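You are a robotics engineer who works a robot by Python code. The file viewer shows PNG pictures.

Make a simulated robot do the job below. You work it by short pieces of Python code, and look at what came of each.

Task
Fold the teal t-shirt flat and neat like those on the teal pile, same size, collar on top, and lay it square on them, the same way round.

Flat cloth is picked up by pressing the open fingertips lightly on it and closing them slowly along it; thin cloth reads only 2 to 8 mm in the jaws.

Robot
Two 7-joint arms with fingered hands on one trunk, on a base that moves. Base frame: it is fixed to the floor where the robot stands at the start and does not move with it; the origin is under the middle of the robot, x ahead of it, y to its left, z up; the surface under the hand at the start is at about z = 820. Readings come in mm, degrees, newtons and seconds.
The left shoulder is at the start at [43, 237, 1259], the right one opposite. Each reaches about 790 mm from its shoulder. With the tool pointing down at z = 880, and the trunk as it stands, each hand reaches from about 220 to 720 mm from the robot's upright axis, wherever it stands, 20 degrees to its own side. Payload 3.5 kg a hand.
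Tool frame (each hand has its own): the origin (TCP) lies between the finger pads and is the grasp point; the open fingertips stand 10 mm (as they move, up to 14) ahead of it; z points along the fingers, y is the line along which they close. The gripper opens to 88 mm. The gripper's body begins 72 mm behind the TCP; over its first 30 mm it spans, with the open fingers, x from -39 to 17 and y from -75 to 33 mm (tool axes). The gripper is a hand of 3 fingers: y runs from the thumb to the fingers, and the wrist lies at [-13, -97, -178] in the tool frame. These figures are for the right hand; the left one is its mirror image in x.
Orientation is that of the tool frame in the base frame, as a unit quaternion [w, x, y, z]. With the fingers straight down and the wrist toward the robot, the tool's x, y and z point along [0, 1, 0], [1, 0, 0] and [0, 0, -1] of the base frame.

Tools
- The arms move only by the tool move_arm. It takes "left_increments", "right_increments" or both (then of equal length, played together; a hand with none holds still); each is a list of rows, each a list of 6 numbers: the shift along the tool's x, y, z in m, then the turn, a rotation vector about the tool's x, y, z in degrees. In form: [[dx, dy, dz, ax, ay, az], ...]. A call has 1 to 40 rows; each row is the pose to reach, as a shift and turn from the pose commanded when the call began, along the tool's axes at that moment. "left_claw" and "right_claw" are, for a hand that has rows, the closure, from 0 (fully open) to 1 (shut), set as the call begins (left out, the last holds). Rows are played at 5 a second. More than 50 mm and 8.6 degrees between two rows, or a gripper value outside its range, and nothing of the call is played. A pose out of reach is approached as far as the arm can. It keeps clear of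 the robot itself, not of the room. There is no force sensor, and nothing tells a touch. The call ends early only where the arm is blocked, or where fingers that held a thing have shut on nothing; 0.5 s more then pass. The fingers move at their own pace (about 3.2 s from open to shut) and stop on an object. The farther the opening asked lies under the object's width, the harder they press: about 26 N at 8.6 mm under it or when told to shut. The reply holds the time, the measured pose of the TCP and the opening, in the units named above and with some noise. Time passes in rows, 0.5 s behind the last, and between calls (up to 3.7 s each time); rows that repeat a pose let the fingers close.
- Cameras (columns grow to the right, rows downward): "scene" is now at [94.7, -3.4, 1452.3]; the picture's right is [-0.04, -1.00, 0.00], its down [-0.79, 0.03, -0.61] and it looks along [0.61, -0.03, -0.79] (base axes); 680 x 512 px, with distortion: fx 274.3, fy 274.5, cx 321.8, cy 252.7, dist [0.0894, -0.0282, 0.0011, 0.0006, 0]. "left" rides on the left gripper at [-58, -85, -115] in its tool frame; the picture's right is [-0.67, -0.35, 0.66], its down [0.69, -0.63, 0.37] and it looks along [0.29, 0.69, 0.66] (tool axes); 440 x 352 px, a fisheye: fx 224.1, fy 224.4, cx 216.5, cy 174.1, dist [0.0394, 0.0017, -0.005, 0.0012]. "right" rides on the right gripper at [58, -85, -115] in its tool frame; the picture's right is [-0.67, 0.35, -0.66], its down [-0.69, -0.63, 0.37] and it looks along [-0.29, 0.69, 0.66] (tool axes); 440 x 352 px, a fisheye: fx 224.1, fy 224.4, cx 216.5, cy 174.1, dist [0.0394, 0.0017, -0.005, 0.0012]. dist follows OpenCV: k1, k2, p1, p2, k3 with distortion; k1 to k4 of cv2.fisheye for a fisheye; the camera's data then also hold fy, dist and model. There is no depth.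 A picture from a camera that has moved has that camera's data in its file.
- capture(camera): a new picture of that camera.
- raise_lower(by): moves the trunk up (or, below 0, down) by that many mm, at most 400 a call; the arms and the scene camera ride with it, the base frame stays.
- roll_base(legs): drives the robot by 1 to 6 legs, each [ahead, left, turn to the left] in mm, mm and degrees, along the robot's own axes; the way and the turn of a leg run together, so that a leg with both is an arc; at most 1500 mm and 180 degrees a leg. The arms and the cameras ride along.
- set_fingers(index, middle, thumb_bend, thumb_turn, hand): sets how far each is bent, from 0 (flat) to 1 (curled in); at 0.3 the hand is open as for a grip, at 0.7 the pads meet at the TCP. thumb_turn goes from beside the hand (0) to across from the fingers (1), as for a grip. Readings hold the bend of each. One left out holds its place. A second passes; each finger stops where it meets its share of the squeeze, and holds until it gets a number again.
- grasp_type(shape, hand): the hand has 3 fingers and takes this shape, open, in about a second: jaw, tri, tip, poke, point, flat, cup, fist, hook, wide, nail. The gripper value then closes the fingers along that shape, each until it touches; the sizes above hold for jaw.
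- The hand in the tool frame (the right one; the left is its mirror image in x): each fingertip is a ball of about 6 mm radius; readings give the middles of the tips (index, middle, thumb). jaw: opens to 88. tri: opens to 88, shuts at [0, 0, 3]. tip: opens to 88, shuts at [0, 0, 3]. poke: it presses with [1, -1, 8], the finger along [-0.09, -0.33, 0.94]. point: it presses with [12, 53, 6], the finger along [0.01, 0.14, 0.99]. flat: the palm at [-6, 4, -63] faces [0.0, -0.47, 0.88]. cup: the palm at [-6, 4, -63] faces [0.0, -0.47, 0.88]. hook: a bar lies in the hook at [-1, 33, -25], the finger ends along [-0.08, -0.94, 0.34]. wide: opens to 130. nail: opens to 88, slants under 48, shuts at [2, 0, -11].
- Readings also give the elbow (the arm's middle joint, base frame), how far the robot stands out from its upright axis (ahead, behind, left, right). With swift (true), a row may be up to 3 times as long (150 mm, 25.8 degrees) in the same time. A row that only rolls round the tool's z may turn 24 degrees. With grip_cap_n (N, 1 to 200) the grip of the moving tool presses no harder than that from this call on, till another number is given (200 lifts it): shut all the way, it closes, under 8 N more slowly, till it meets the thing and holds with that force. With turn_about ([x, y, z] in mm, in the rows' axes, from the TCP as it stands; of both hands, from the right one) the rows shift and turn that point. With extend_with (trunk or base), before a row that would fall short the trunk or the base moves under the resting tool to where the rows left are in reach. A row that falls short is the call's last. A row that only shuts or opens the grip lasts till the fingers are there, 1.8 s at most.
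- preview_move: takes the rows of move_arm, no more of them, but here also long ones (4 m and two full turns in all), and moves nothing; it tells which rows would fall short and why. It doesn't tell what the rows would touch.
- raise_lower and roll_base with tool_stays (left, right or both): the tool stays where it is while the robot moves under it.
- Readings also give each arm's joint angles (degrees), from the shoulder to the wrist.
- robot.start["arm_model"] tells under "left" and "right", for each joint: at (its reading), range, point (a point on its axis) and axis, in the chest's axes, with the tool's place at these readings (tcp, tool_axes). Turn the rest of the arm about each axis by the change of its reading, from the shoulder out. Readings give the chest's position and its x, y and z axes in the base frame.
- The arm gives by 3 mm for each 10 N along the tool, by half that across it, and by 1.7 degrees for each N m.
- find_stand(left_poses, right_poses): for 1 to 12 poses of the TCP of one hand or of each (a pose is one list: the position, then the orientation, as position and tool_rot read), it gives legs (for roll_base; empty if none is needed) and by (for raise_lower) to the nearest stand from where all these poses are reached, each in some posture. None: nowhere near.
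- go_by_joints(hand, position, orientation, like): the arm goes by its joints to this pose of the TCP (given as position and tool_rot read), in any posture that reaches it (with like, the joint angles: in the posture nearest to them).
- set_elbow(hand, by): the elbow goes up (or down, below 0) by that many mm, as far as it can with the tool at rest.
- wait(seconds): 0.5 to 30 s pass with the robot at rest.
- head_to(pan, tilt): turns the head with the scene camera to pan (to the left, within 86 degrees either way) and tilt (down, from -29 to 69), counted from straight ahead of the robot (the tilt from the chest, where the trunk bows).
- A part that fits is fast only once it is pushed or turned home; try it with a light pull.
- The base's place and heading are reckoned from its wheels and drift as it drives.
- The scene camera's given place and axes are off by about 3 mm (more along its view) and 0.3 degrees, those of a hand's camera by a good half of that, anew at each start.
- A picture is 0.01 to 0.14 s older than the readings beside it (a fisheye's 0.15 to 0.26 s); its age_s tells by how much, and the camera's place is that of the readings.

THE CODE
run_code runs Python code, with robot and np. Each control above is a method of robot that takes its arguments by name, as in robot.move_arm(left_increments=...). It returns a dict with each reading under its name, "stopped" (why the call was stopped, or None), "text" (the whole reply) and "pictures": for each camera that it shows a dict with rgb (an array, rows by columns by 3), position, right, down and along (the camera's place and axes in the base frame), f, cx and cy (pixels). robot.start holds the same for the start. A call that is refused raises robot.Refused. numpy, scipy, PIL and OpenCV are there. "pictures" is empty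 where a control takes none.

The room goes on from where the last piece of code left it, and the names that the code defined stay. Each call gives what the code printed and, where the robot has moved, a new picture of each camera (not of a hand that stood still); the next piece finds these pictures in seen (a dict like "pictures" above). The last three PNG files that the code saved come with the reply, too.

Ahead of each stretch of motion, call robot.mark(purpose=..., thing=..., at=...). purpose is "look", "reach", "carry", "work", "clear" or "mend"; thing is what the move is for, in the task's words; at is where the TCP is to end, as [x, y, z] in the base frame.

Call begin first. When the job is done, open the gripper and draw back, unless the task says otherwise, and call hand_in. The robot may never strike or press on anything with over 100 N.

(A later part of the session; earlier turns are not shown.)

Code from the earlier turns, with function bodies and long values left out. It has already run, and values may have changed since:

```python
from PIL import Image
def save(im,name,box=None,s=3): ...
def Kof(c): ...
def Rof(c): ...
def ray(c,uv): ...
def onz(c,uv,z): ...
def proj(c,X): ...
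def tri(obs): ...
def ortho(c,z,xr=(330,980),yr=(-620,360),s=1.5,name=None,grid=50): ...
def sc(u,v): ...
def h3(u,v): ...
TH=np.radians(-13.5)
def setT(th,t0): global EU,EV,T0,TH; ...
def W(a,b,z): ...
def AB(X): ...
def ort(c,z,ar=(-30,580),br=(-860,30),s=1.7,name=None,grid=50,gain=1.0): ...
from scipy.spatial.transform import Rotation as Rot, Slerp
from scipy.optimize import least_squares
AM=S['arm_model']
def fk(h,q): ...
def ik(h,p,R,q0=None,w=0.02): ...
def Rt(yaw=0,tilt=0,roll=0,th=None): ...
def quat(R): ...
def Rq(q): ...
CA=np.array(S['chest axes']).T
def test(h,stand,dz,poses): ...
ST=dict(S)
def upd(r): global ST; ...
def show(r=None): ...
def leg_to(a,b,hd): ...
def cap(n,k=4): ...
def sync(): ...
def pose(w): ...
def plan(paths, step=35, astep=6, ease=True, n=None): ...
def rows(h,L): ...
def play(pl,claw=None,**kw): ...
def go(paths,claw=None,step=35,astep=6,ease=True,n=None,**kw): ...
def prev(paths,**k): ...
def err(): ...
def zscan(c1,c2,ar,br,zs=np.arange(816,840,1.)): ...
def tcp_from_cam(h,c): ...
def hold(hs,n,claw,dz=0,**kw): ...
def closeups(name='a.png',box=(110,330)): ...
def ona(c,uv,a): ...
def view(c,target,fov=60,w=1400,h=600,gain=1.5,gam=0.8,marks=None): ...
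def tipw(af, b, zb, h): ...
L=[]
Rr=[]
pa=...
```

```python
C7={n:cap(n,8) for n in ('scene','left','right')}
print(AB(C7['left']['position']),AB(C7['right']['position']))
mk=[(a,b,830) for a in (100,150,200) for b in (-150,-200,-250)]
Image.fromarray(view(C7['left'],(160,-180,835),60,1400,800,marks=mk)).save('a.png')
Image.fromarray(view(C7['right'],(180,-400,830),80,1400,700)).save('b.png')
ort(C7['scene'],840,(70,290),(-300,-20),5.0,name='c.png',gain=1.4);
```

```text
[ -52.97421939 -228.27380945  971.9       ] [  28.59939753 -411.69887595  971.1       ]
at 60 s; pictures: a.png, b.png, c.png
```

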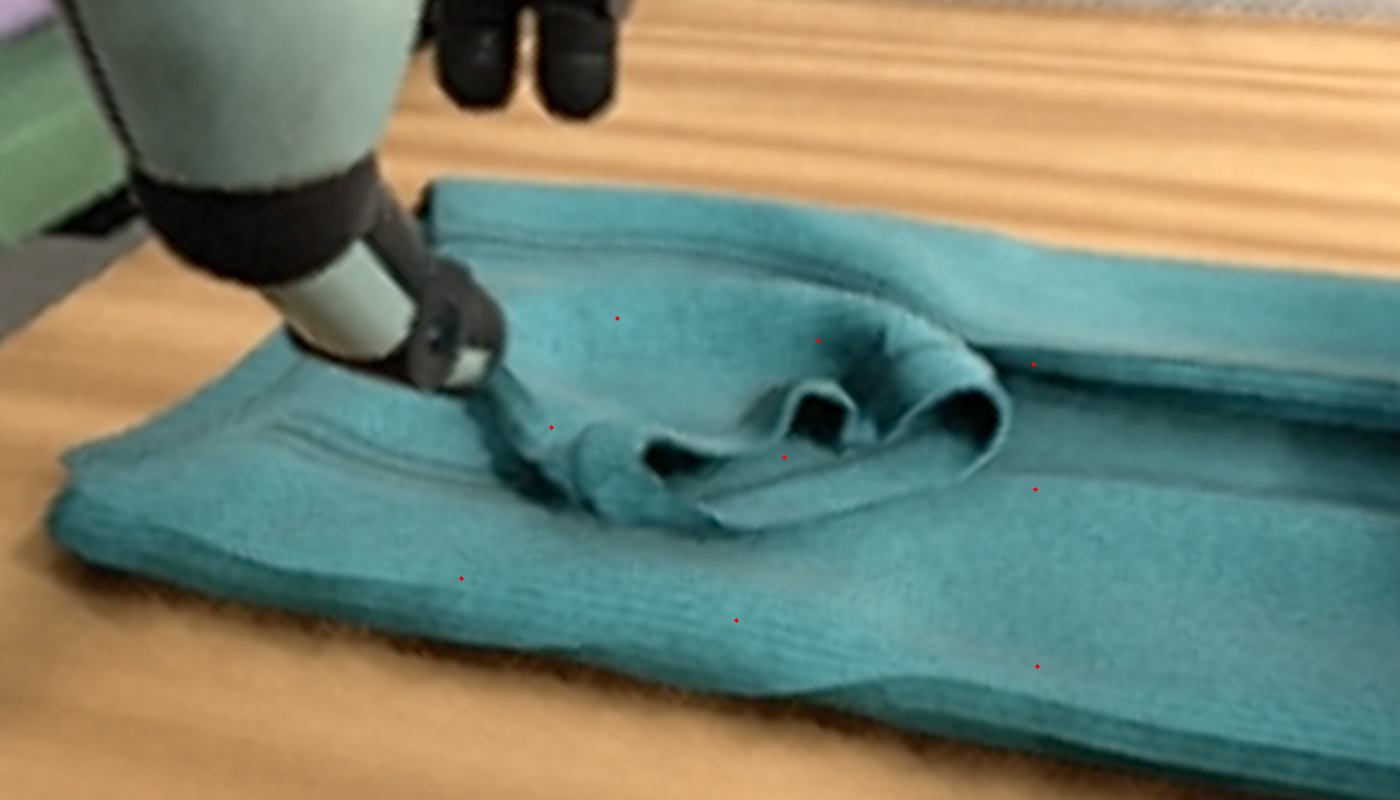

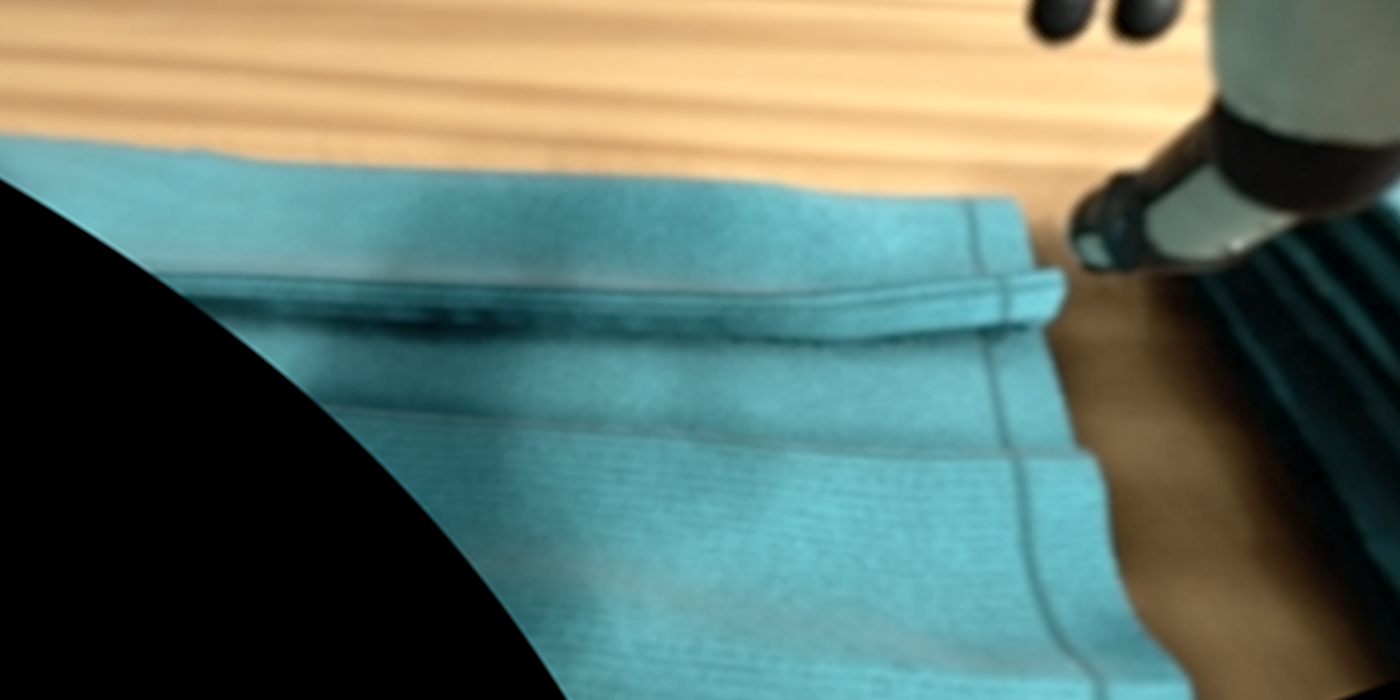

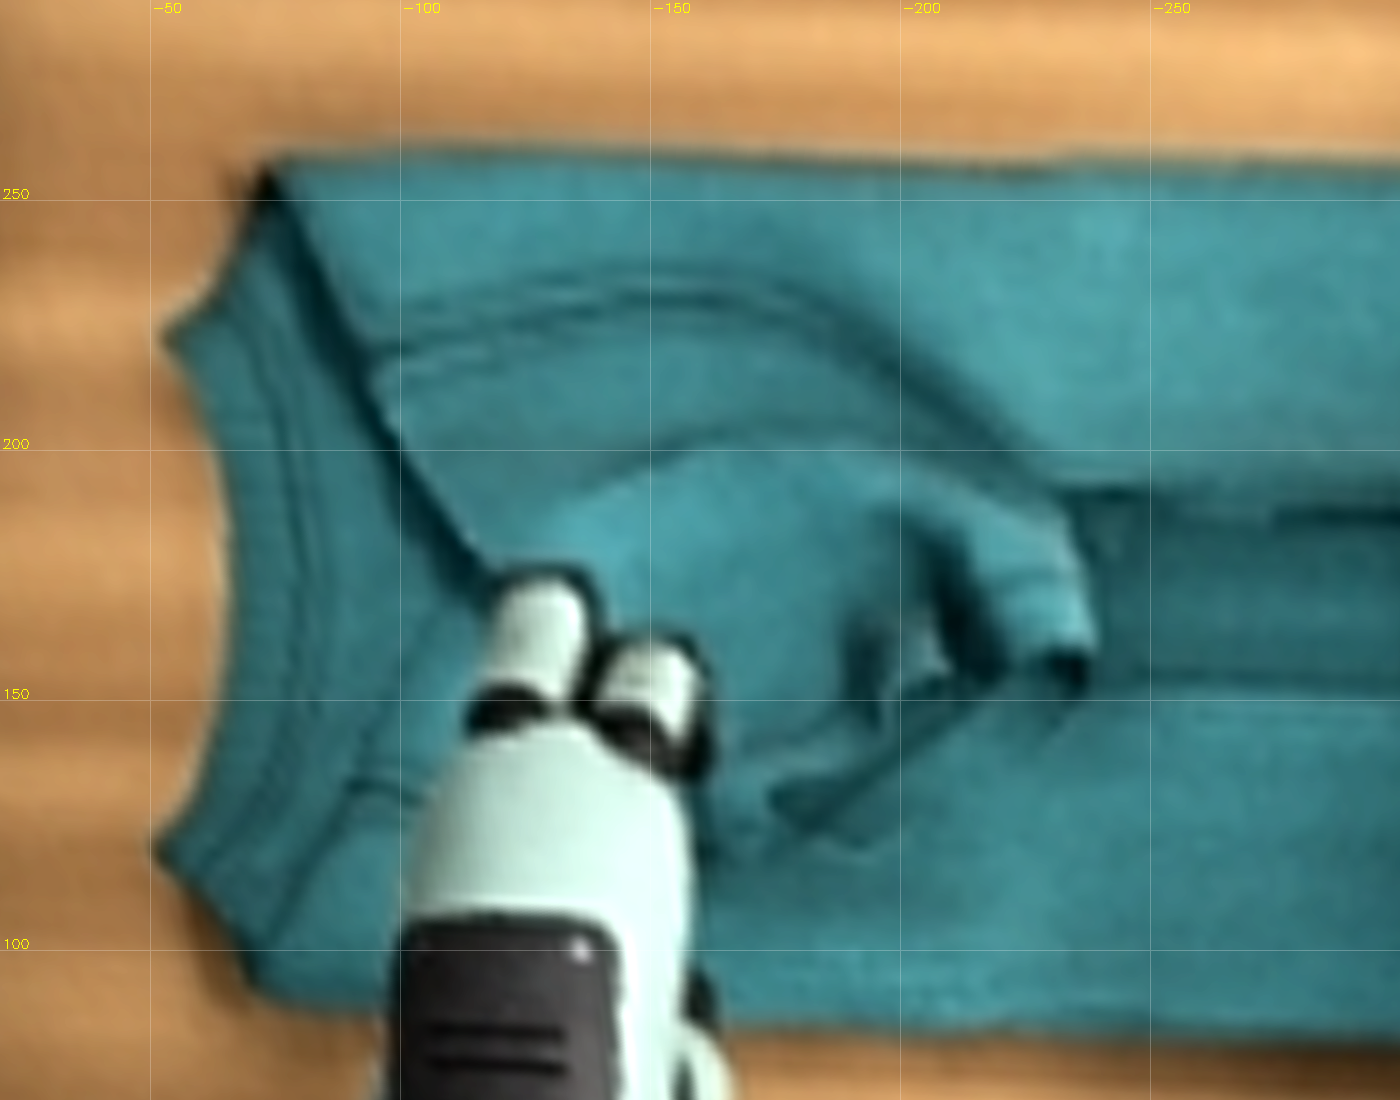

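```python
def pose(w):
    w=list(w)+[0]*(7-len(w)); return W(*w[:3]),Rt(*w[3:6])@Rot.from_euler('y',w[6],degrees=True).as_matrix()
def track(h,stand,dz,poses,q0,sub=4,verbose=True):
    a0,b0,hd=stand; Rb=Rot.from_euler('z',np.degrees(TH)+hd,degrees=True).as_matrix()
    cp=W(a0,b0,0)+Rb@np.array([-13,0,1249+dz]); Rc=Rb@CA; q=np.array(q0,float); worst=0
    ps=[np.array(list(w)+[0]*(7-len(w)),float) for w in poses]
    for i,w in enumerate(ps):
        for t in (np.arange(1,sub+1)/sub if i else [1]):
            p,R=pose(w if i==0 else ps[i-1]*(1-t)+w*t)
            q,e=ik(h,Rc.T@(p-cp),Rc.T@R,q); worst=max(worst,e)
        if verbose: print(h[0],poses[i],'err %.1f'%e,np.round(q),'elbow',np.round(AB(Rc@fk(h,q)[2][3]+cp)))
    return worst
qL=ST['left_joint angles'];qR=ST['right_joint angles']
print('--- mirrored fold, present stand')
track('left',(-250,-280,0),0,[(80,-171,915,0,30),(150,-220,850,-30,0),(235,-470,832,-90,0),(235,-270,1000,-90,10),(235,-75,850,-90,30),(235,-280,835,-90,-15,0,-12)],qL)
track('right',(-250,-280,0),0,[(160,-468,910,0,28),(110,-470,832,90,0),(110,-270,1000,90,-10),(110,-75,850,90,-15),(110,-200,900,0,0),(110,-280,835,-90,-15,0,12)],qR)
for stand in [(-250,-280,0),(-260,-120,-25),(-250,-50,-40)]:
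    print('--- same-way hands',stand)
    track('left',stand,0,[(80,-171,915,0,30),(235,-470,832,-90,0,0,-12),(235,-270,1000,-90,10,0,-12),(235,-75,850,-90,30,0,-12),(235,-280,835,-90,-15,0,-12),(235,-280,1080,-90,10,0,-12)],qL)
    track('right',stand,0,[(160,-468,910,0,28),(110,-470,832,-90,0,0,12),(110,-270,1000,-90,10,0,12),(110,-75,850,-90,30,0,12),(110,-280,835,-90,-15,0,12),(110,-280,1080,-90,10,0,12)],qR)
```

```text
--- mirrored fold, present stand
l (80, -171, 915, 0, 30) err 0.0 [ -1.  30. -56. 133. -21. -86.  90.] elbow [-227.   92.  976.]
l (150, -220, 850, -30, 0) err 0.0 [ 30.  33. -55. 110.  40. -77.  61.] elbow [ -65.   92. 1024.]
l (235, -470, 832, -90, 0) err 18.1 [ 72. -17. -65.  11. 114. -51. -56.] elbow [  14. -207. 1134.]
l (235, -270, 1000, -90, 10) err 73.5 [  82.    4.  -12.    5.  111. -112.  -49.] elbow [  85. -113. 1213.]
l (235, -75, 850, -90, 30) err 16.0 [  54.   22.    2.    5.  124. -117.  -83.] elbow [  45.   29. 1107.]
l (235, -280, 835, -90, -15, 0, -12) err 0.0 [ 57.  -1. -26.  36.  81. -97. -29.] elbow [  35. -103. 1087.]
r (160, -468, 910, 0, 28) err 0.0 [ -5.  27. -28. 126.  -5. -64.  64.] elbow [-239. -645.  973.]
r (110, -470, 832, 90, 0) err 0.0 [ 35.  59. -61. 101. 107. -54. -45.] elbow [ -71. -749. 1117.]
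r (110, -270, 1000, 90, -10) err 0.0 [ 71.  38. -69. 110. 101. -76.  16.] elbow [  70. -617. 1191.]
r (110, -75, 850, 90, -15) err 0.0 [ 69. -11. -77.  50.  88. -66.   0.] elbow [  26. -383. 1121.]
r (110, -200, 900, 0, 0) err 0.0 [  37.    2.  -62.  101.   40. -126.  116.] elbow [ -42. -485. 1005.]
r (110, -280, 835, -90, -15, 0, 12) err 9.9 [   8.  -20.  -32.   91.   10. -134.  169.] elbow [-179. -401.  974.]
--- same-way hands (-250, -280, 0)
l (80, -171, 915, 0, 30) err 0.0 [ -1.  30. -56. 133. -21. -86.  90.] elbow [-227.   92.  976.]
l (235, -470, 832, -90, 0, 0, -12) err 38.2 [ 73. -15. -75.  11. 131. -55. -52.] elbow [  19. -200. 1135.]
l (235, -270, 1000, -90, 10, 0, -12) err 49.6 [  81.    5.  -34.    5.  136. -116.  -41.] elbow [  83. -117. 1207.]
l (235, -75, 850, -90, 30, 0, -12) err 4.3 [  53.   23.  -10.   11.  133. -121.  -70.] elbow [  41.   27. 1101.]
l (235, -280, 835, -90, -15, 0, -12) err 0.0 [ 59.   3. -38.  36.  90. -93. -29.] elbow [  42.  -93. 1094.]
l (235, -280, 1080, -90, 10, 0, -12) err 0.0 [  61.   20.  -26.   73.  123. -108.   -4.] elbow [  63.   -3. 1129.]
r (160, -468, 910, 0, 28) err 0.0 [ -5.  27. -28. 126.  -5. -64.  64.] elbow [-239. -645.  973.]
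r (110, -470, 832, -90, 0, 0, 12) err 0.0 [  -2.  -20.  -12.  104.  -21. -115.  132.] elbow [-222. -412.  966.]
r (110, -270, 1000, -90, 10, 0, 12) err 70.9 [  14.  -20.  -46.  104.    4. -161.  169.] elbow [-161. -394.  980.]
r (110, -75, 850, -90, 30, 0, 12) err 162.7 [  32.  -20.  -62.   66.   16. -130.  169.] elbow [ -96. -380. 1010.]
r (110, -280, 835, -90, -15, 0, 12) err 9.9 [   8.  -20.  -32.   91.   10. -134.  169.] elbow [-179. -401.  974.]
r (110, -280, 1080, -90, 10, 0, 12) err 93.0 [  17.  -20.  -47.  112.   -4. -161.  159.] elbow [-147. -392.  984.]
--- same-way hands (-260, -120, -25)
l (80, -171, 915, 0, 30) err 0.0 [  -6.    7.  -54.  121.  -34. -104.   99.] elbow [-157.  112.  947.]
l (235, -470, 832, -90, 0, 0, -12) err 49.0 [ 71.  -6. -63.  11. 118. -44. -42.] elbow [  59. -132. 1134.]
l (235, -270, 1000, -90, 10, 0, -12) err 74.9 [  79.   12.  -19.    5.  119. -108.  -34.] elbow [ 138.  -73. 1207.]
l (235, -75, 850, -90, 30, 0, -12) err 51.8 [  47.   27.    2.    5.  137. -123.  -70.] elbow [ 127.   81. 1084.]
l (235, -280, 835, -90, -15, 0, -12) err 19.4 [ 70.   1. -21.   5.  82. -81. -33.] elbow [  99.  -99. 1148.]
l (235, -280, 1080, -90, 10, 0, -12) err 79.7 [  87.   12.    1.    5.  103. -118.  -22.] elbow [ 141.  -79. 1258.]
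r (160, -468, 910, 0, 28) err 0.0 [ 25.  40. -40. 102.  19. -38.  50.] elbow [-285. -560. 1037.]
r (110, -470, 832, -90, 0, 0, 12) err 0.0 [  17.  -12.   -8.   87.  -12. -101.  113.] elbow [-221. -324.  970.]
r (110, -270, 1000, -90, 10, 0, 12) err 21.8 [  26.  -20.  -42.   97.   15. -161.  159.] elbow [-179. -278.  999.]
r (110, -75, 850, -90, 30, 0, 12) err 106.0 [  26.  -20.  -74.   69.   10. -134.  169.] elbow [-189. -267.  997.]
r (110, -280, 835, -90, -15, 0, 12) err 0.0 [  23.   -8.  -38.   86.   28. -130.  158.] elbow [-203. -333.  976.]
r (110, -280, 1080, -90, 10, 0, 12) err 45.6 [  30.  -20.  -40.  106.   10. -161.  147.] elbow [-164. -283. 1007.]
--- same-way hands (-250, -50, -40)
l (80, -171, 915, 0, 30) err 0.0 [  -8.   -1.  -49.  116.  -38. -112.  105.] elbow [-122.  118.  949.]
l (235, -470, 832, -90, 0, 0, -12) err 40.1 [ 69.   2. -59.  11. 114. -42. -37.] elbow [  93. -121. 1132.]
l (235, -270, 1000, -90, 10, 0, -12) err 96.1 [  76.   20.  -11.    5.  113. -109.  -30.] elbow [ 176.  -72. 1205.]
l (235, -75, 850, -90, 30, 0, -12) err 80.9 [  38.   32.    4.    5.  149. -126.  -69.] elbow [ 169.   90. 1065.]
l (235, -280, 835, -90, -15, 0, -12) err 34.6 [ 67.   9. -19.   5.  83. -82. -27.] elbow [ 132.  -95. 1144.]
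l (235, -280, 1080, -90, 10, 0, -12) err 100.5 [  85.   20.    1.    5.  104. -118.  -17.] elbow [ 177.  -81. 1257.]
r (160, -468, 910, 0, 28) err 0.0 [ 52.  39. -67.  80.  25. -17.  50.] elbow [-282. -506. 1107.]
r (110, -470, 832, -90, 0, 0, 12) err 0.0 [ 35.   1. -28.  69.  11. -99. 121.] elbow [-225. -345. 1005.]
r (110, -270, 1000, -90, 10, 0, 12) err 1.9 [  36.  -20.  -43.   89.   27. -161.  158.] elbow [-180. -241. 1022.]
r (110, -75, 850, -90, 30, 0, 12) err 84.7 [  28.  -20.  -83.   69.   12. -134.  169.] elbow [-215. -212.  999.]
r (110, -280, 835, -90, -15, 0, 12) err 0.0 [  36.   -3.  -49.   78.   40. -120.  153.] elbow [-212. -320. 1005.]
r (110, -280, 1080, -90, 10, 0, 12) err 26.0 [  40.  -20.  -39.   99.   24. -161.  146.] elbow [-168. -248. 1032.]
at 60 s; pictures: none, as the robot has not moved
```

```python
def ik(h,p,R,q0=None,w=0.02):
    m=AM[h]; lo,hi=np.array(m['range']).T; lo=lo.copy(); lo[3]=14
    q0=np.clip(np.array(m['at'] if q0 is None else q0,float),lo+3.1,hi-3.1)
    def f(q):
        a,B,_=fk(h,q); return np.r_[a-p,np.degrees(Rot.from_matrix(B@R.T).as_rotvec())*3,w*(q-q0)]
    r=least_squares(f,q0,bounds=(lo+3,hi-3),max_nfev=60)
    return r.x,np.linalg.norm(r.fun[:6])
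for stand,dz in [((-250,-280,0),0),((-200,-330,0),0),((-230,-400,5),-50)]:
    print('---',stand,dz)
    track('left',stand,dz,[(80,-171,915,0,30),(235,-470,832,-90,0),(235,-270,1000,-90,10),(235,-75,850,-90,25),(235,-280,835,-90,-20),(235,-260,1080,-90,0),(290,-555,1110,0,15),(60,-555,905,0,40)],qL)
    track('right',stand,dz,[(160,-468,910,0,28),(110,-470,832,90,0),(110,-270,1000,90,-10),(110,-75,850,90,-25),(110,-280,835,90,20),(110,-260,1080,90,0),(290,-690,1110,180,-25),(60,-690,905,180,-40)],qR)
for stand in [(-250,-560,0),(-250,-620,15)]:
    print('---',stand)
    track('left',stand,0,[(290,-555,1110,0,15),(170,-555,1000,0,30),(60,-555,905,0,40)],qL)
    track('right',stand,0,[(200,-690,1110,90,0),(290,-690,1110,180,-25),(170,-690,1000,180,-30),(60,-690,905,180,-40)],[71,38,-69,110,101,-76,16])
```

```text
--- (-250, -280, 0) 0
l (80, -171, 915, 0, 30) err 0.0 [ -1.  30. -56. 133. -21. -86.  90.] elbow [-227.   92.  976.]
l (235, -470, 832, -90, 0) err 18.6 [ 72. -14. -75.  17. 121. -48. -53.] elbow [  21. -194. 1131.]
l (235, -270, 1000, -90, 10) err 0.0 [ 72.  41. -71.  84. 128. -54. -35.] elbow [  65.   75. 1199.]
l (235, -75, 850, -90, 25) err 0.0 [ 43.  42. -51.  51. 157. -82. -82.] elbow [ -12.  117. 1090.]
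l (235, -280, 835, -90, -20) err 0.0 [ 72.  16. -86.  55. 109. -63. -23.] elbow [  75.  -51. 1149.]
l (235, -260, 1080, -90, 0) err 0.0 [ 83.  43. -70.  86. 129. -69. -18.] elbow [  76.   67. 1258.]
l (290, -555, 1110, 0, 15) err 18.4 [111. -20. -90.  27.  82. -73. 103.] elbow [   2. -267. 1280.]
l (60, -555, 905, 0, 40) err 48.3 [  42.  -20.  -90.   70.   -3. -108.  132.] elbow [ -73. -188. 1028.]
r (160, -468, 910, 0, 28) err 0.0 [ -5.  27. -28. 126.  -5. -64.  64.] elbow [-239. -645.  973.]
r (110, -470, 832, 90, 0) err 0.0 [ 35.  59. -61. 101. 107. -54. -45.] elbow [ -71. -749. 1117.]
r (110, -270, 1000, 90, -10) err 0.0 [ 71.  38. -69. 110. 101. -76.  16.] elbow [  70. -617. 1191.]
r (110, -75, 850, 90, -25) err 0.4 [ 79. -20. -87.  34. 104. -70.  -2.] elbow [   8. -332. 1151.]
r (110, -280, 835, 90, 20) err 0.0 [ 39.  37. -66.  92. 108. -38. -52.] elbow [ -31. -659. 1055.]
r (110, -260, 1080, 90, 0) err 0.0 [ 80.  45. -68. 115. 109. -65.  12.] elbow [  70. -639. 1249.]
r (290, -690, 1110, 180, -25) err 0.0 [  73.   61.  -50.   60.  145. -149. -105.] elbow [  22. -714. 1260.]
r (60, -690, 905, 180, -40) err 0.0 [  -8.   74.  -11.  124.   92.  -94. -118.] elbow [-229. -809. 1160.]
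--- (-200, -330, 0) 0
l (80, -171, 915, 0, 30) err 0.0 [-10.  43. -56. 140. -27. -82.  96.] elbow [-223.   97. 1015.]
l (235, -470, 832, -90, 0) err 0.0 [ 60.   3. -67.  53.  94. -55. -28.] elbow [  86. -149. 1088.]
l (235, -270, 1000, -90, 10) err 0.0 [ 55.  48. -53. 100. 117. -66. -24.] elbow [  66.   79. 1149.]
l (235, -75, 850, -90, 25) err 0.0 [ 30.  47. -35.  63. 149. -88. -76.] elbow [ -21.  106. 1071.]
l (235, -280, 835, -90, -20) err 0.0 [ 53.  26. -64.  79.  89. -81. -10.] elbow [  82.  -21. 1088.]
l (235, -260, 1080, -90, 0) err 0.0 [ 64.  48. -47. 103. 121. -86.  -4.] elbow [  90.   67. 1189.]
l (290, -555, 1110, 0, 15) err 0.0 [  89.  -13.  -57.   58.   54. -111.  114.] elbow [  91. -264. 1217.]
l (60, -555, 905, 0, 40) err 20.6 [  23.  -20.  -90.   75.  -19. -115.  127.] elbow [ -92. -225.  990.]
r (160, -468, 910, 0, 28) err 0.0 [-11.  20. -37. 131. -17. -68.  65.] elbow [-227. -659.  963.]
r (110, -470, 832, 90, 0) err 0.0 [ 45.  60. -80. 113.  90. -38. -28.] elbow [   7. -794. 1143.]
r (110, -270, 1000, 90, -10) err 0.0 [ 80.  31. -78. 114.  94. -70.  29.] elbow [ 138. -620. 1217.]
r (110, -75, 850, 90, -25) err 20.6 [ 79. -20. -90.  46.  97. -64.  11.] elbow [  58. -382. 1152.]
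r (110, -280, 835, 90, 20) err 0.0 [  63.   34. -102.   99.   61.   -2.   -2.] elbow [  98. -668. 1131.]
r (110, -260, 1080, 90, 0) err 0.0 [100.  40. -88. 119. 100. -44.  24.] elbow [ 132. -634. 1332.]
r (290, -690, 1110, 180, -25) err 0.0 [  80.   72.  -69.   84.  148. -128. -104.] elbow [  40. -793. 1300.]
r (60, -690, 905, 180, -40) err 0.0 [  31.   97.  -70.  139.   74.  -65. -100.] elbow [-115. -867. 1273.]
--- (-230, -400, 5) -50
l (80, -171, 915, 0, 30) err 17.3 [-33. -20.  -3. 141.  35. -53. -24.] elbow [-345. -281.  946.]
l (235, -470, 832, -90, 0) err 0.0 [  45.  -16.   -8.   57.   62. -100.  -35.] elbow [ -15. -257.  996.]
l (235, -270, 1000, -90, 10) err 0.0 [  45.   14.   -2.   88.  120. -136.   -3.] elbow [   8. -100. 1005.]
l (235, -75, 850, -90, 25) err 0.0 [  44.   24.   21.   40.  122. -143.  -50.] elbow [  -7.  -37. 1018.]
l (235, -280, 835, -90, -20) err 0.0 [  39.    0.  -10.   76.   73. -129.  -21.] elbow [ -21. -170.  970.]
l (235, -260, 1080, -90, 0) err 0.0 [  58.   25.  -12.   89.  132. -140.   13.] elbow [  47.  -66. 1077.]
l (290, -555, 1110, 0, 15) err 0.0 [  79.  -18.  -32.   66.   34. -116.   92.] elbow [  42. -311. 1126.]
l (60, -555, 905, 0, 40) err 0.0 [  34.  -14.  -90.   91.   -0. -132.  130.] elbow [ -81. -260.  950.]
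r (160, -468, 910, 0, 28) err 0.0 [ -4.   7. -38. 131. -16. -83.  63.] elbow [-197. -658.  897.]
r (110, -470, 832, 90, 0) err 0.0 [ 29.  47. -48. 116.  87. -70. -10.] elbow [ -21. -816. 1013.]
r (110, -270, 1000, 90, -10) err 0.0 [ 73.  19. -58. 102. 100. -95.  34.] elbow [ 122. -613. 1121.]
r (110, -75, 850, 90, -25) err 43.7 [ 89. -20. -90.  39. 107. -59.   8.] elbow [  36. -416. 1142.]
r (110, -280, 835, 90, 20) err 0.0 [ 61.  32. -88.  99.  66. -17.   3.] elbow [  96. -698. 1074.]
r (110, -260, 1080, 90, 0) err 0.0 [101.  34. -78. 107. 110. -55.  24.] elbow [ 130. -643. 1282.]
r (290, -690, 1110, 180, -25) err 0.0 [  84.   69.  -65.   82.  158. -139.  -87.] elbow [  61. -825. 1263.]
r (60, -690, 905, 180, -40) err 14.6 [  -3.   45.   -3.  141.  125. -161.  -64.] elbow [-163. -849.  983.]
--- (-250, -560, 0)
l (290, -555, 1110, 0, 15) err 0.0 [  49.   -6.  -19.  100.   27. -120.   71.] elbow [   6. -395. 1056.]
l (170, -555, 1000, 0, 30) err 0.0 [  24.    9.  -52.  121.   -1. -107.   87.] elbow [ -96. -305.  973.]
l (60, -555, 905, 0, 40) err 0.0 [  11.   17.  -77.  116.  -32. -103.  110.] elbow [-172. -259.  956.]
r (200, -690, 1110, 90, 0) err 0.0 [ 67.  58. -48. 100. 133. -87. -13.] elbow [  21. -992. 1227.]
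r (290, -690, 1110, 180, -25) err 0.0 [  83.   33.  -54.   66.  147. -146.  -72.] elbow [  90. -860. 1250.]
r (170, -690, 1000, 180, -30) err 0.0 [  59.   40.  -51.  107.  127. -134.  -60.] elbow [  40. -930. 1146.]
r (60, -690, 905, 180, -40) err 0.0 [  35.   39.  -57.  130.   94. -131.  -52.] elbow [ -47. -952. 1051.]
--- (-250, -620, 15)
l (290, -555, 1110, 0, 15) err 0.0 [  57.   -3.  -27.   91.   35. -109.   67.] elbow [ -22. -390. 1085.]
l (170, -555, 1000, 0, 30) err 0.0 [ 30.  11. -54. 118.   5. -94.  80.] elbow [-141. -320.  988.]
l (60, -555, 905, 0, 40) err 0.0 [ 15.  23. -77. 118. -32. -85. 102.] elbow [-238. -277.  968.]
r (200, -690, 1110, 90, 0) err 0.0 [ 61.  74. -47. 115. 127. -74.  -4.] elbow [   78. -1038.  1253.]
r (290, -690, 1110, 180, -25) err 0.0 [  78.   50.  -55.   83.  149. -137.  -63.] elbow [ 146. -912. 1255.]
r (170, -690, 1000, 180, -30) err 0.0 [  57.   52.  -53.  117.  125. -123.  -51.] elbow [ 115. -958. 1168.]
r (60, -690, 905, 180, -40) err 0.0 [  40.   44.  -66.  135.   91. -123.  -34.] elbow [  65. -960. 1078.]
at 60 s; pictures: none, as the robot has not moved
```

```python
robot.mark(purpose='reach',thing='teal t-shirt',at=W(157,-214,839).tolist())
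r=robot.raise_lower(by=-40); show(r); print(ST['chest axes'],ST['stands out']); sync()
pa={'left':[(125,-185,890,-45,12),(158,-200,872,-88,0),(158,-207,855,-90,0),(157,-214,839,-90,0)],
    'right':[(135,-462,890,45,10),(108,-470,880,86,0),(103,-474,870,90,0),(101,-476,860,90,0)]}
prev(pa,step=16,astep=7)
```

```text
stopped None t 61.4 base [182.7, 44.3, -13.1] chest [177.6, 45.2, 1208.8]
left [  78.9 -170.6  875.1] open 29.6 bend [0.57, 0.57, 0.56, 1.0] q [-26.3, 3.3, -35.5, 132.9, -28.6, -50.5, 44.1] tips [[-4.7, 20.7, 2.8], [8.5, 20.2, 3.1], [-0.3, -21.7, 2.5]]
right [ 158.7 -468.7  870.5] open 29.4 bend [0.57, 0.57, 0.56, 1.0] q [-13.2, 6.2, -14.8, 128.1, 0.3, -54.3, 31.6] tips [[4.9, 19.4, 4.0], [-8.8, 20.0, 3.6], [-0.1, -21.2, 1.8]]
[[0.9708, -0.2267, -0.078], [0.2274, 0.9738, 0.0004], [0.0759, -0.0181, 0.997]] [440.0, 260.0, 300.0, 320.0]
every row is in reach
left fingertips at the last pose, as now bent (base frame): [[586.0, -5.0, 836.0], [600.0, -8.0, 836.0], [600.0, 34.0, 837.0]]
right fingertips at the last pose, as now bent (base frame): [[480.0, -208.0, 856.0], [494.0, -211.0, 856.0], [475.0, -249.0, 857.0]]
at 61 s; pictures: scene, right, left
```

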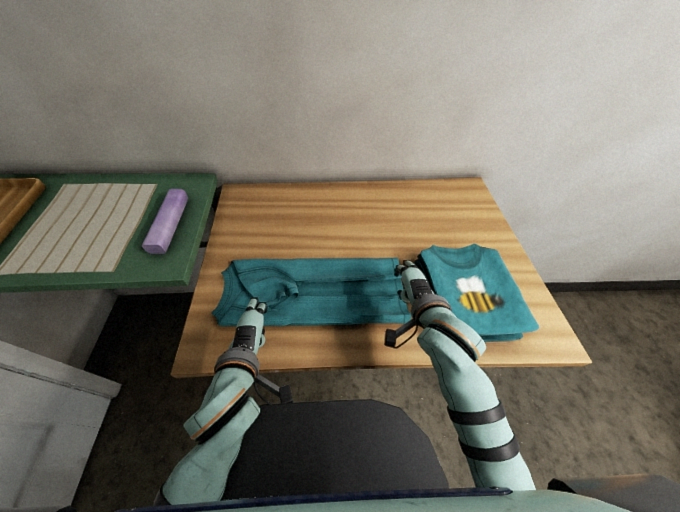

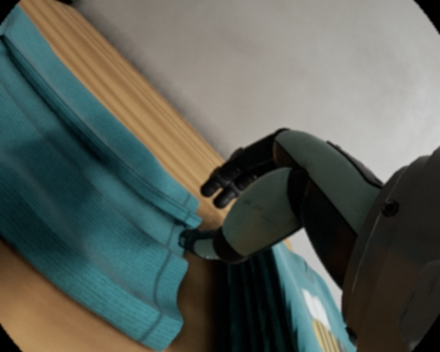

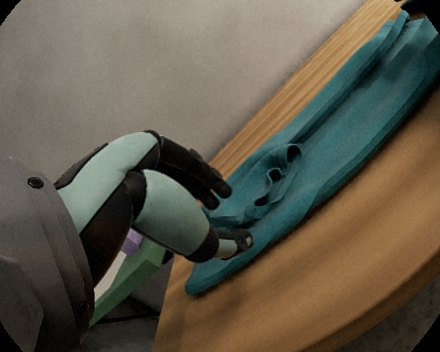

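```python
robot.mark(purpose='work',thing='teal t-shirt',at=W(157,-214,839).tolist())
r=go(pa,step=16,astep=7); show(); err()
C8={n:cap(n) for n in ('scene','left','right')}
ort(C8['scene'],830,(-30,460),(-600,30),2.2,name='a.png',gain=1.3)
Image.fromarray(ort(C8['right'],828,(30,300),(-560,-300),4,gain=1.3)).save('b.png')
```

```text
stopped None t 65.3 base [182.7, 44.4, -13.1] chest [180.0, 44.4, 1208.8]
left [ 157.5 -214.4  838.9] open 29.6 bend [0.57, 0.57, 0.56, 1.0] q [36.1, 33.4, -42.0, 99.0, 93.3, -82.2, -18.4] tips [[-4.7, 20.7, 2.8], [8.5, 20.2, 3.1], [-0.3, -21.7, 2.5]]
right [ 102.  -475.6  859.6] open 29.4 bend [0.57, 0.57, 0.56, 1.0] q [19.7, 55.2, -29.7, 114.7, 106.4, -81.2, -28.0] tips [[4.9, 19.4, 4.0], [-8.8, 20.0, 3.6], [-0.1, -21.2, 1.8]]
left meas-cmd (a,b,z) [ 0.5 -0.4 -0.1] ang [ 0.1  0.1 -0.4]
right meas-cmd (a,b,z) [ 1.   0.4 -0.4] ang [-0.2  0.   0.2]
at 65 s; pictures: scene, right, left, a.png, b.png
```

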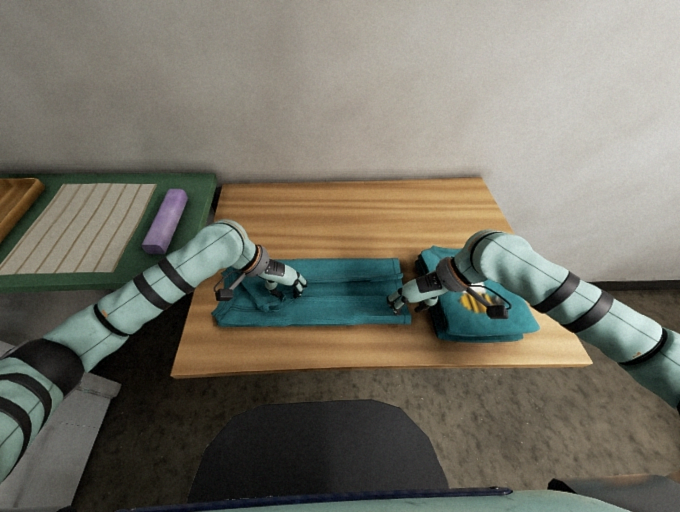

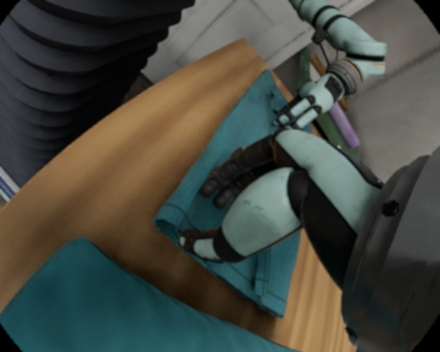

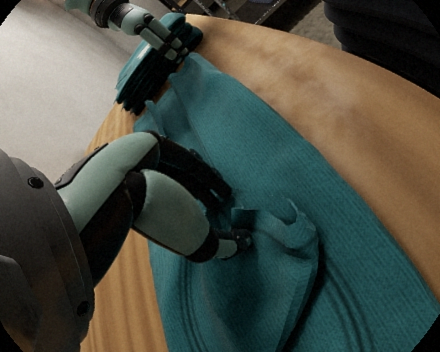

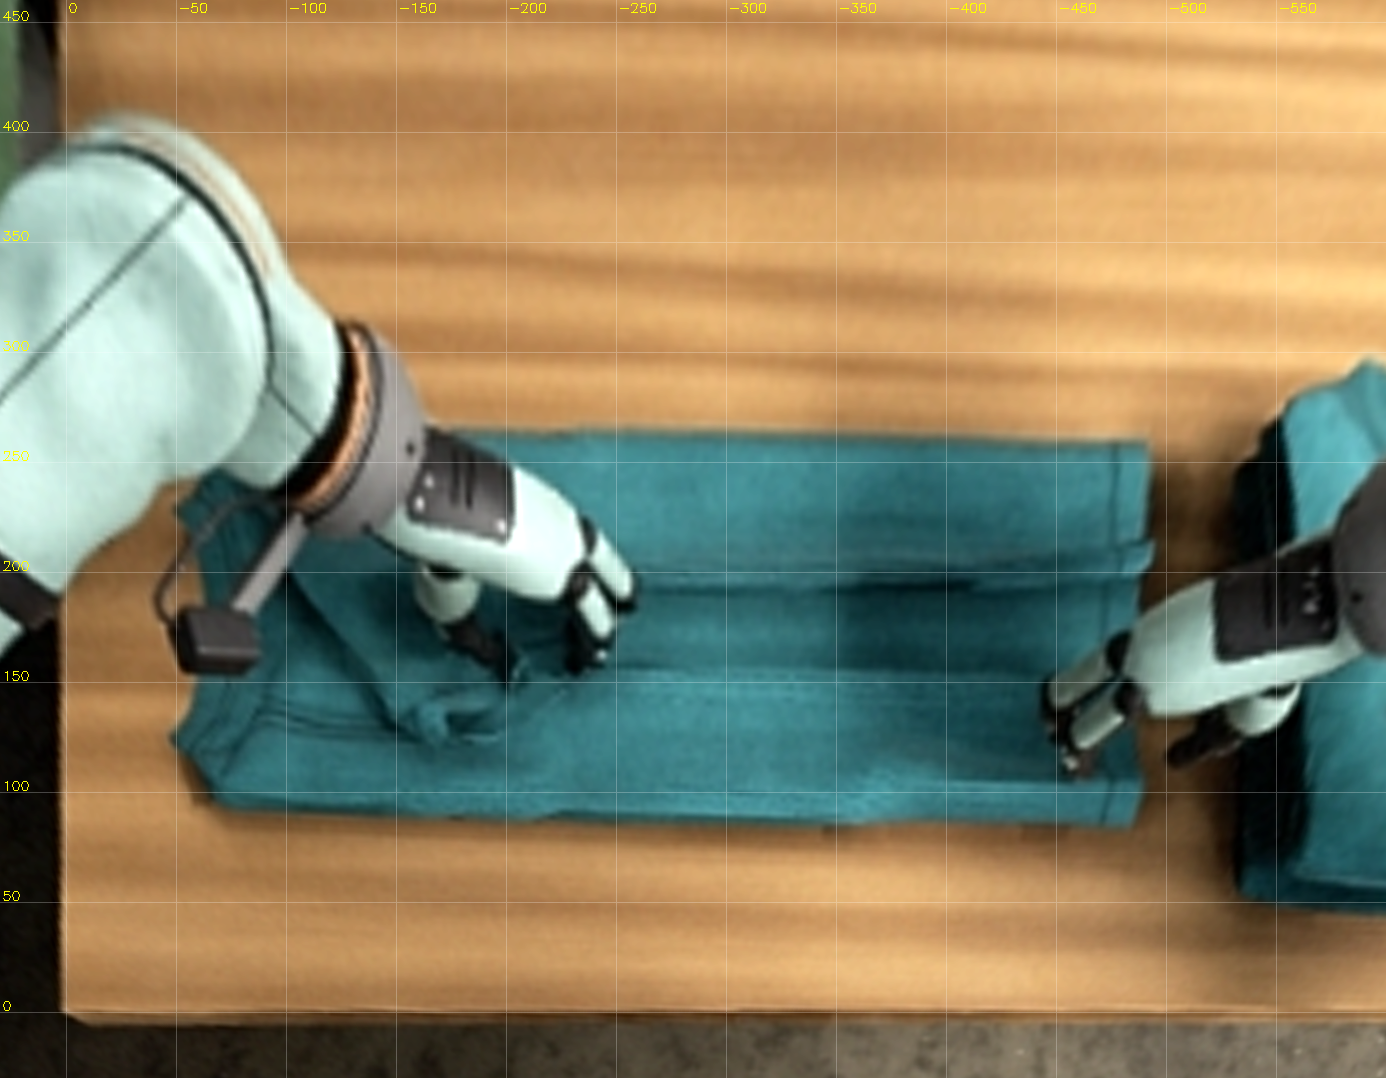

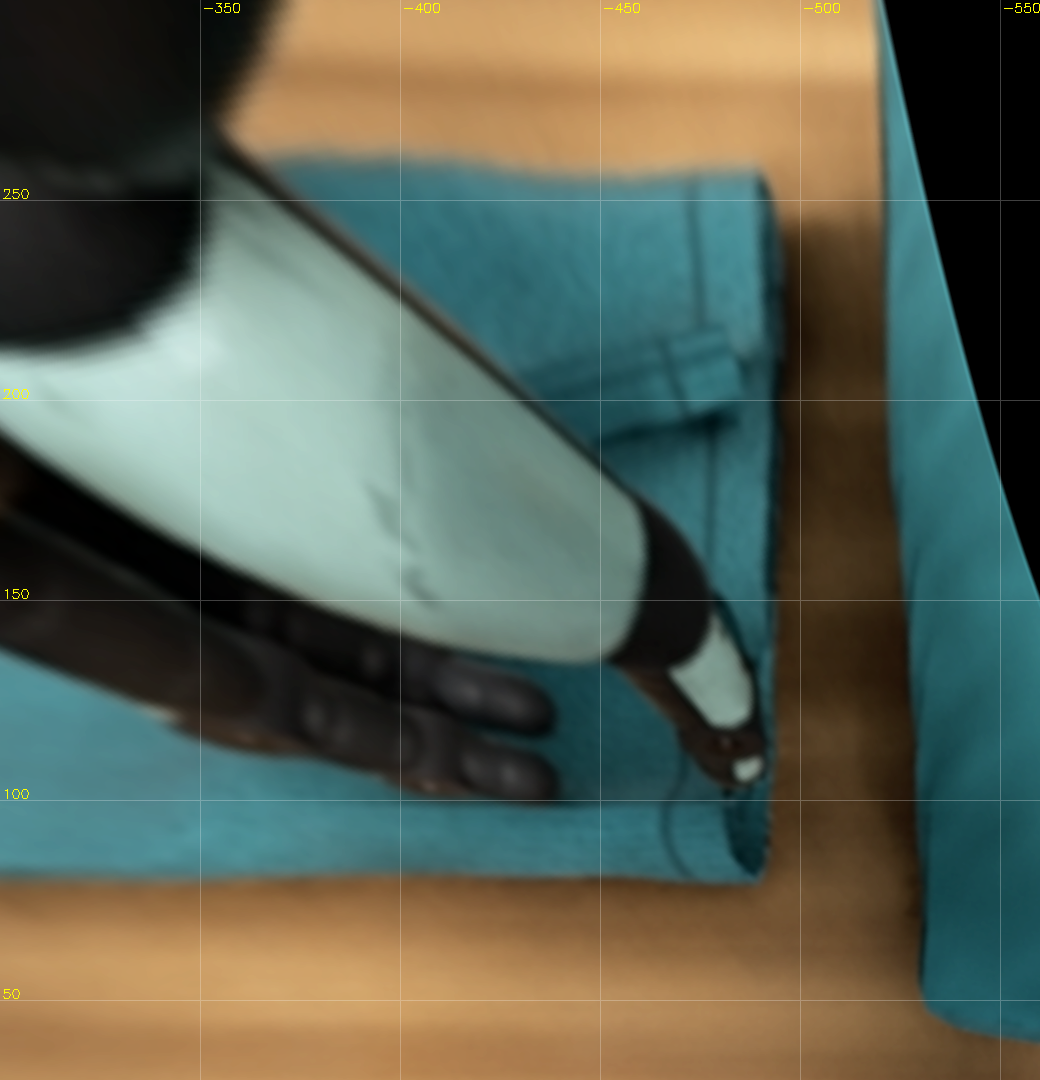

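```python
pa={'left':[(158,-215,858,-90,0),(190,-320,885,-90,-1),(230,-460,872,-90,-4),(235,-477,850,-90,-4),(235,-477,830.5,-90,-4)],
    'right':[(101,-476,860,90,0),(101,-475,858,90,2),(101,-474,853,90,5),(101,-473,848,90,6),(101,-473,830.5,90,6)]}
prev(pa,step=22)
robot.mark(purpose='reach',thing='teal t-shirt',at=W(235,-477,831).tolist())
pl=plan({h:v[:-1] for h,v in pa.items()},step=28)
for h in pl:
    p1,R1=pose(pa[h][-1]); p0=pl[h][-1][0]
    pl[h]+= [(p0+(p1-p0)*f,R1) for f in (0.4,0.75,1.0)]
r=play(pl); show(); err()
c=closeups()
```

```text
left hand would fall short: row 15, 16, 17 (row 15: the arm would meet the robot's body; short by 4.0 mm and 0.0 degrees; the last pose is in reach with the trunk moved by -100.0 mm; with extend_with the robot looks for a place from which the rows are in reach)
left fingertips at the last pose, as now bent (base frame): [[602.0, -279.0, 826.0], [615.0, -282.0, 826.0], [616.0, -240.0, 830.0]]
right fingertips at the last pose, as now bent (base frame): [[481.0, -205.0, 829.0], [494.0, -208.0, 829.0], [476.0, -246.0, 826.0]]
stopped None t 68.4 base [182.7, 44.4, -13.1] chest [180.3, 42.9, 1208.6]
left [ 236.9 -473.5  856.7] open 29.6 bend [0.57, 0.57, 0.56, 1.0] q [77.9, -14.6, -51.4, 20.4, 97.2, -65.9, -36.2] tips [[-4.7, 20.7, 2.8], [8.5, 20.2, 3.1], [-0.3, -21.7, 2.5]]
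right [ 102.1 -473.3  847. ] open 29.4 bend [0.57, 0.57, 0.56, 1.0] q [16.2, 53.0, -27.4, 111.4, 109.4, -78.5, -36.2] tips [[4.9, 19.4, 4.0], [-8.8, 20.0, 3.6], [-0.1, -21.2, 1.8]]
left meas-cmd (a,b,z) [ 1.9  3.5 26.2] ang [-0.   0.2  0.1]
right meas-cmd (a,b,z) [ 1.1 -0.3 16.5] ang [ 0.1 -0.   0.2]
at 68 s; pictures: scene, right, left, a.png
```

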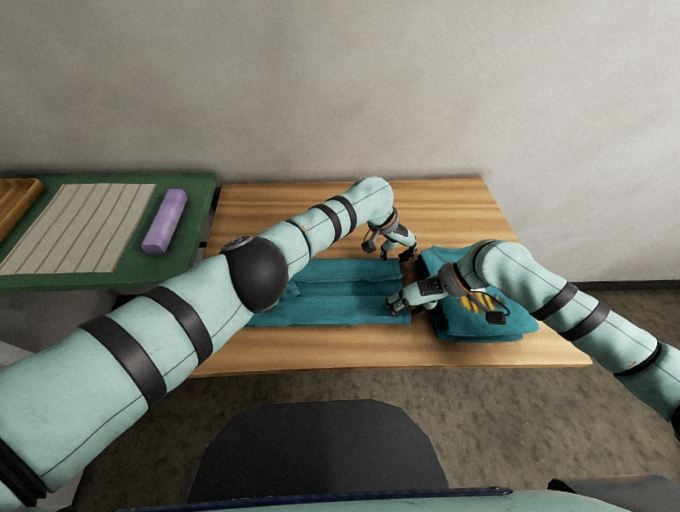

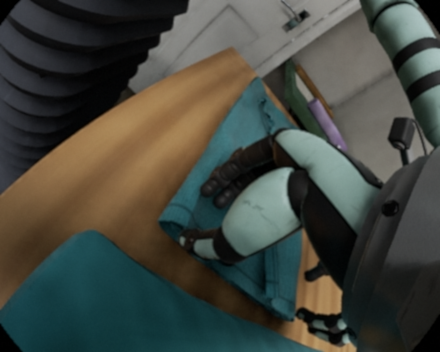

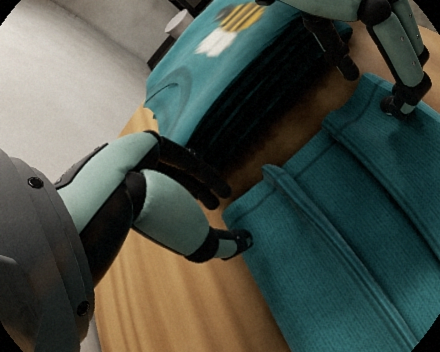

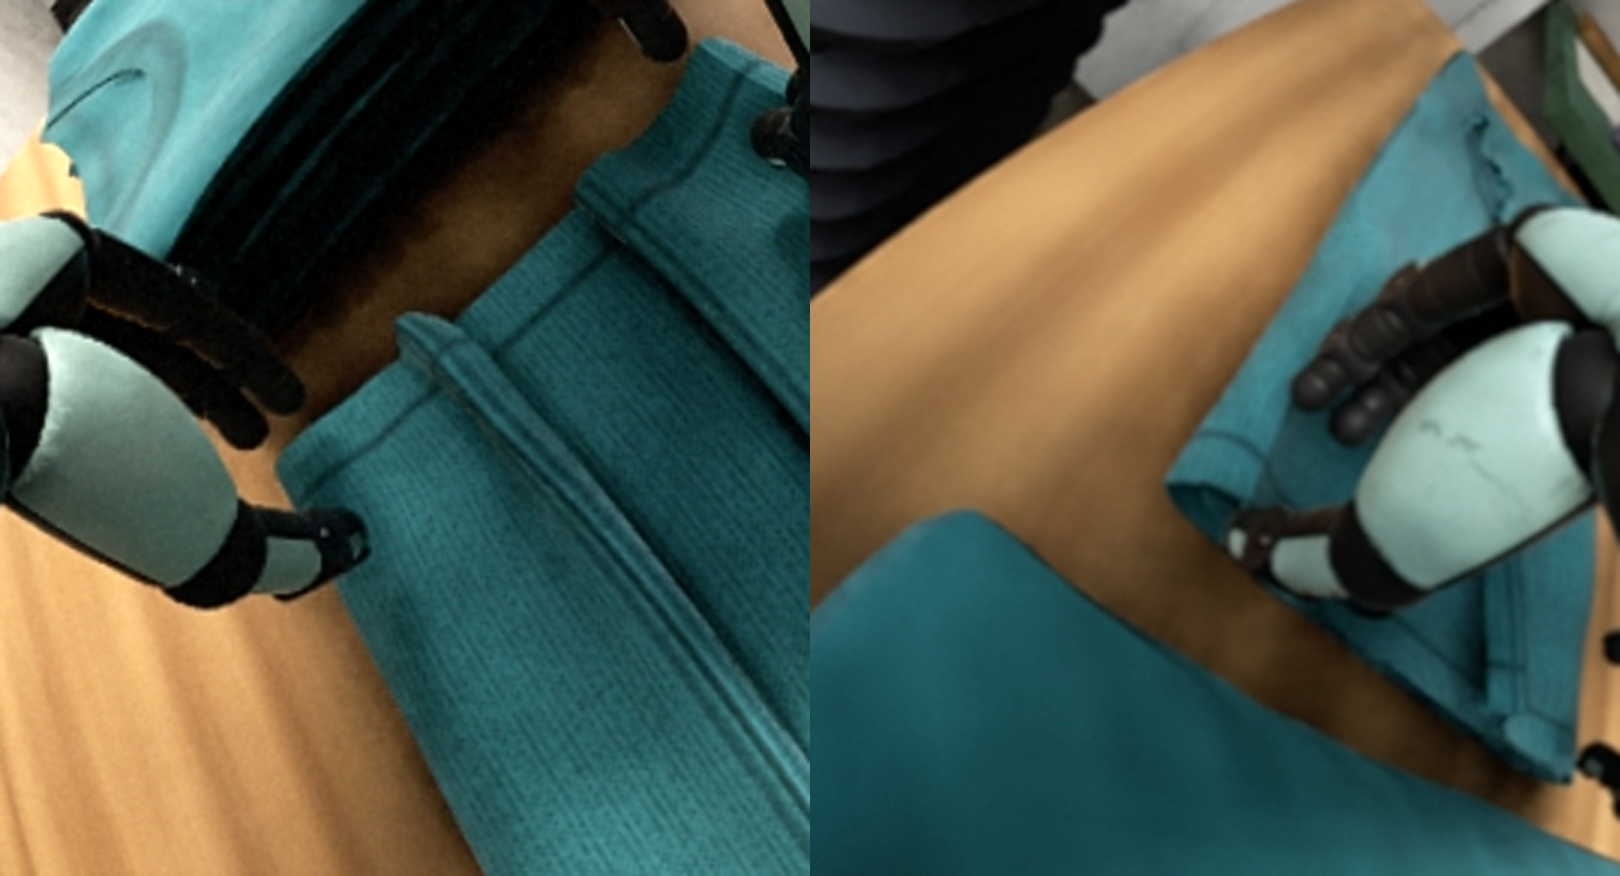

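```python
print(r['text'][:400]); sync()
def chest(stand,dz):
    a0,b0,hd=stand; Rb=Rot.from_euler('z',np.degrees(TH)+hd,degrees=True).as_matrix()
    pitch=2.85-dz*0.04
    return W(a0,b0,0)+Rb@np.array([-12-dz*0.22,0,1249+dz]), Rb@Rot.from_euler('y',-pitch,degrees=True).as_matrix()
print(chest((-250,-280,0.4),-40),ST['chest position'],ST['chest axes'])
```

```text
time_s: 68.4
left_position: [611.8, -257.7, 856.7]
left_tool_rot: [-0.034, 0.992, -0.118, 0.006]
left_opening: 29.6
left_shape: jaw
left_bend: [0.57, 0.57, 0.56, 1.0]
left_fingertips: [[-4.7, 20.7, 2.8], [8.5, 20.2, 3.1], [-0.3, -21.7, 2.5]]
left_joint angles: [77.9, -14.6, -51.4, 20.4, 97.2, -65.9, -36.2]
left_elbow: [483.0, 52.0, 1117.0]
left hand out of reach, approached as far as the arm can: 
(array([ 180.42609493,   44.82304744, 1209.        ]), array([[ 0.97103984,  0.22665131, -0.07556991],
       [-0.22596805,  0.97397597,  0.01758567],
       [ 0.07758909,  0.        ,  0.99698542]])) [180.3, 42.9, 1208.6] [[0.9707, -0.2265, -0.0808], [0.2274, 0.9738, 0.0017], [0.0783, -0.0201, 0.9967]]
at 68 s; pictures: none, as the robot has not moved
```

```python
def chest(stand,dz):
    a0,b0,hd=stand; Rb=Rot.from_euler('z',np.degrees(TH)+hd,degrees=True).as_matrix()
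    pitch=2.85-dz*0.04
    return W(a0,b0,0)+Rb@np.array([-12-dz*0.22,0,1249+dz]), Rb@Rot.from_euler('y',pitch,degrees=True).as_matrix()
def track(h,stand,dz,poses,q0,sub=4,verbose=True):
    cp,Rc=chest(stand,dz); q=np.array(q0,float); worst=0
    ps=[np.array(list(w)+[0]*(7-len(w)),float) for w in poses]
    for i,w in enumerate(ps):
        for t in (np.arange(1,sub+1)/sub if i else [1]):
            p,R=pose(w if i==0 else ps[i-1]*(1-t)+w*t)
            q,e=ik(h,Rc.T@(p-cp),Rc.T@R,q); worst=max(worst,e)
        if verbose: print(h[0],poses[i],'err %.1f'%e,np.round(q),'elbow',np.round(AB(Rc@fk(h,q)[2][3]+cp)))
    return worst
for dz in (-90,-120):
    print(dz)
    track('left',(-250,-280,0.4),dz,[(235,-477,830,-90,-4),(235,-270,1000,-90,10),(235,-75,850,-90,25),(235,-280,835,-90,-20),(235,-260,1080,-90,0)],ST['left_joint angles'])
    track('right',(-250,-280,0.4),dz,[(101,-473,830,90,6),(105,-270,1000,90,-5),(110,-75,850,90,-15),(110,-280,835,90,20),(110,-260,1080,90,0)],ST['right_joint angles'])
print(robot.find_stand(left_poses=[[*pose(w)[0],*quat(pose(w)[1])] for w in [(235,-477,828,-90,-4),(235,-75,850,-90,25),(235,-280,835,-90,-20)]],right_poses=[[*pose(w)[0],*quat(pose(w)[1])] for w in [(101,-473,830,90,6),(110,-75,850,90,-15),(110,-280,835,90,20)]])['text'])
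```

```text
-90
l (235, -477, 830, -90, -4) err 0.0 [ 78.  -9. -54.  34.  95. -69. -25.] elbow [  61. -179. 1058.]
l (235, -270, 1000, -90, 10) err 0.0 [ 66.  37. -41.  93. 118. -84.  -9.] elbow [  76.   69. 1068.]
l (235, -75, 850, -90, 25) err 0.0 [ 36.  44. -22.  76. 138. -93. -53.] elbow [-34. 143. 978.]
l (235, -280, 835, -90, -20) err 0.0 [ 65.  20. -54.  76.  96. -97.  -2.] elbow [  79.  -17. 1024.]
l (235, -260, 1080, -90, 0) err 0.0 [  79.   36.  -38.   89.  127. -103.    7.] elbow [ 100.   46. 1127.]
r (101, -473, 830, 90, 6) err 0.0 [ 18.  57. -25. 117. 112. -79. -32.] elbow [-117. -760.  991.]
r (105, -270, 1000, 90, -5) err 0.0 [ 70.  37. -48. 120. 111. -95.  29.] elbow [  89. -618. 1084.]
r (110, -75, 850, 90, -15) err 0.0 [ 74.  -4. -65.  71.  87. -87.  19.] elbow [  66. -404. 1038.]
r (110, -280, 835, 90, 20) err 0.0 [ 32.  37. -44. 112.  95. -61. -24.] elbow [ -42. -666.  941.]
r (110, -260, 1080, 90, 0) err 0.0 [ 83.  43. -48. 117. 120. -87.  26.] elbow [  99. -625. 1157.]
-120
l (235, -477, 830, -90, -4) err 0.0 [ 79.  -5. -55.  45.  95. -73. -16.] elbow [  78. -161. 1031.]
l (235, -270, 1000, -90, 10) err 0.0 [ 70.  38. -39.  95. 120. -86.  -5.] elbow [  88.   70. 1052.]
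l (235, -75, 850, -90, 25) err 0.0 [ 36.  46. -19.  82. 139. -93. -48.] elbow [-32. 153. 954.]
l (235, -280, 835, -90, -20) err 0.0 [  68.   22.  -54.   80.  100. -100.    3.] elbow [  92.  -10. 1007.]
l (235, -260, 1080, -90, 0) err 0.0 [  83.   37.  -38.   89.  130. -105.   10.] elbow [ 110.   45. 1115.]
r (101, -473, 830, 90, 6) err 0.0 [ 19.  61. -23. 122. 115. -79. -28.] elbow [-108. -770.  978.]
r (105, -270, 1000, 90, -5) err 0.0 [ 76.  40. -48. 121. 115. -95.  31.] elbow [ 103. -619. 1082.]
r (110, -75, 850, 90, -15) err 0.0 [ 79.  -2. -65.  75.  91. -88.  23.] elbow [  85. -407. 1028.]
r (110, -280, 835, 90, 20) err 0.0 [ 36.  40. -44. 117.  94. -61. -17.] elbow [ -25. -674.  924.]
r (110, -260, 1080, 90, 0) err 0.0 [ 89.  45. -47. 117. 125. -88.  28.] elbow [ 107. -624. 1152.]
legs: []
by: -200.0
at 68 s; pictures: scene
```

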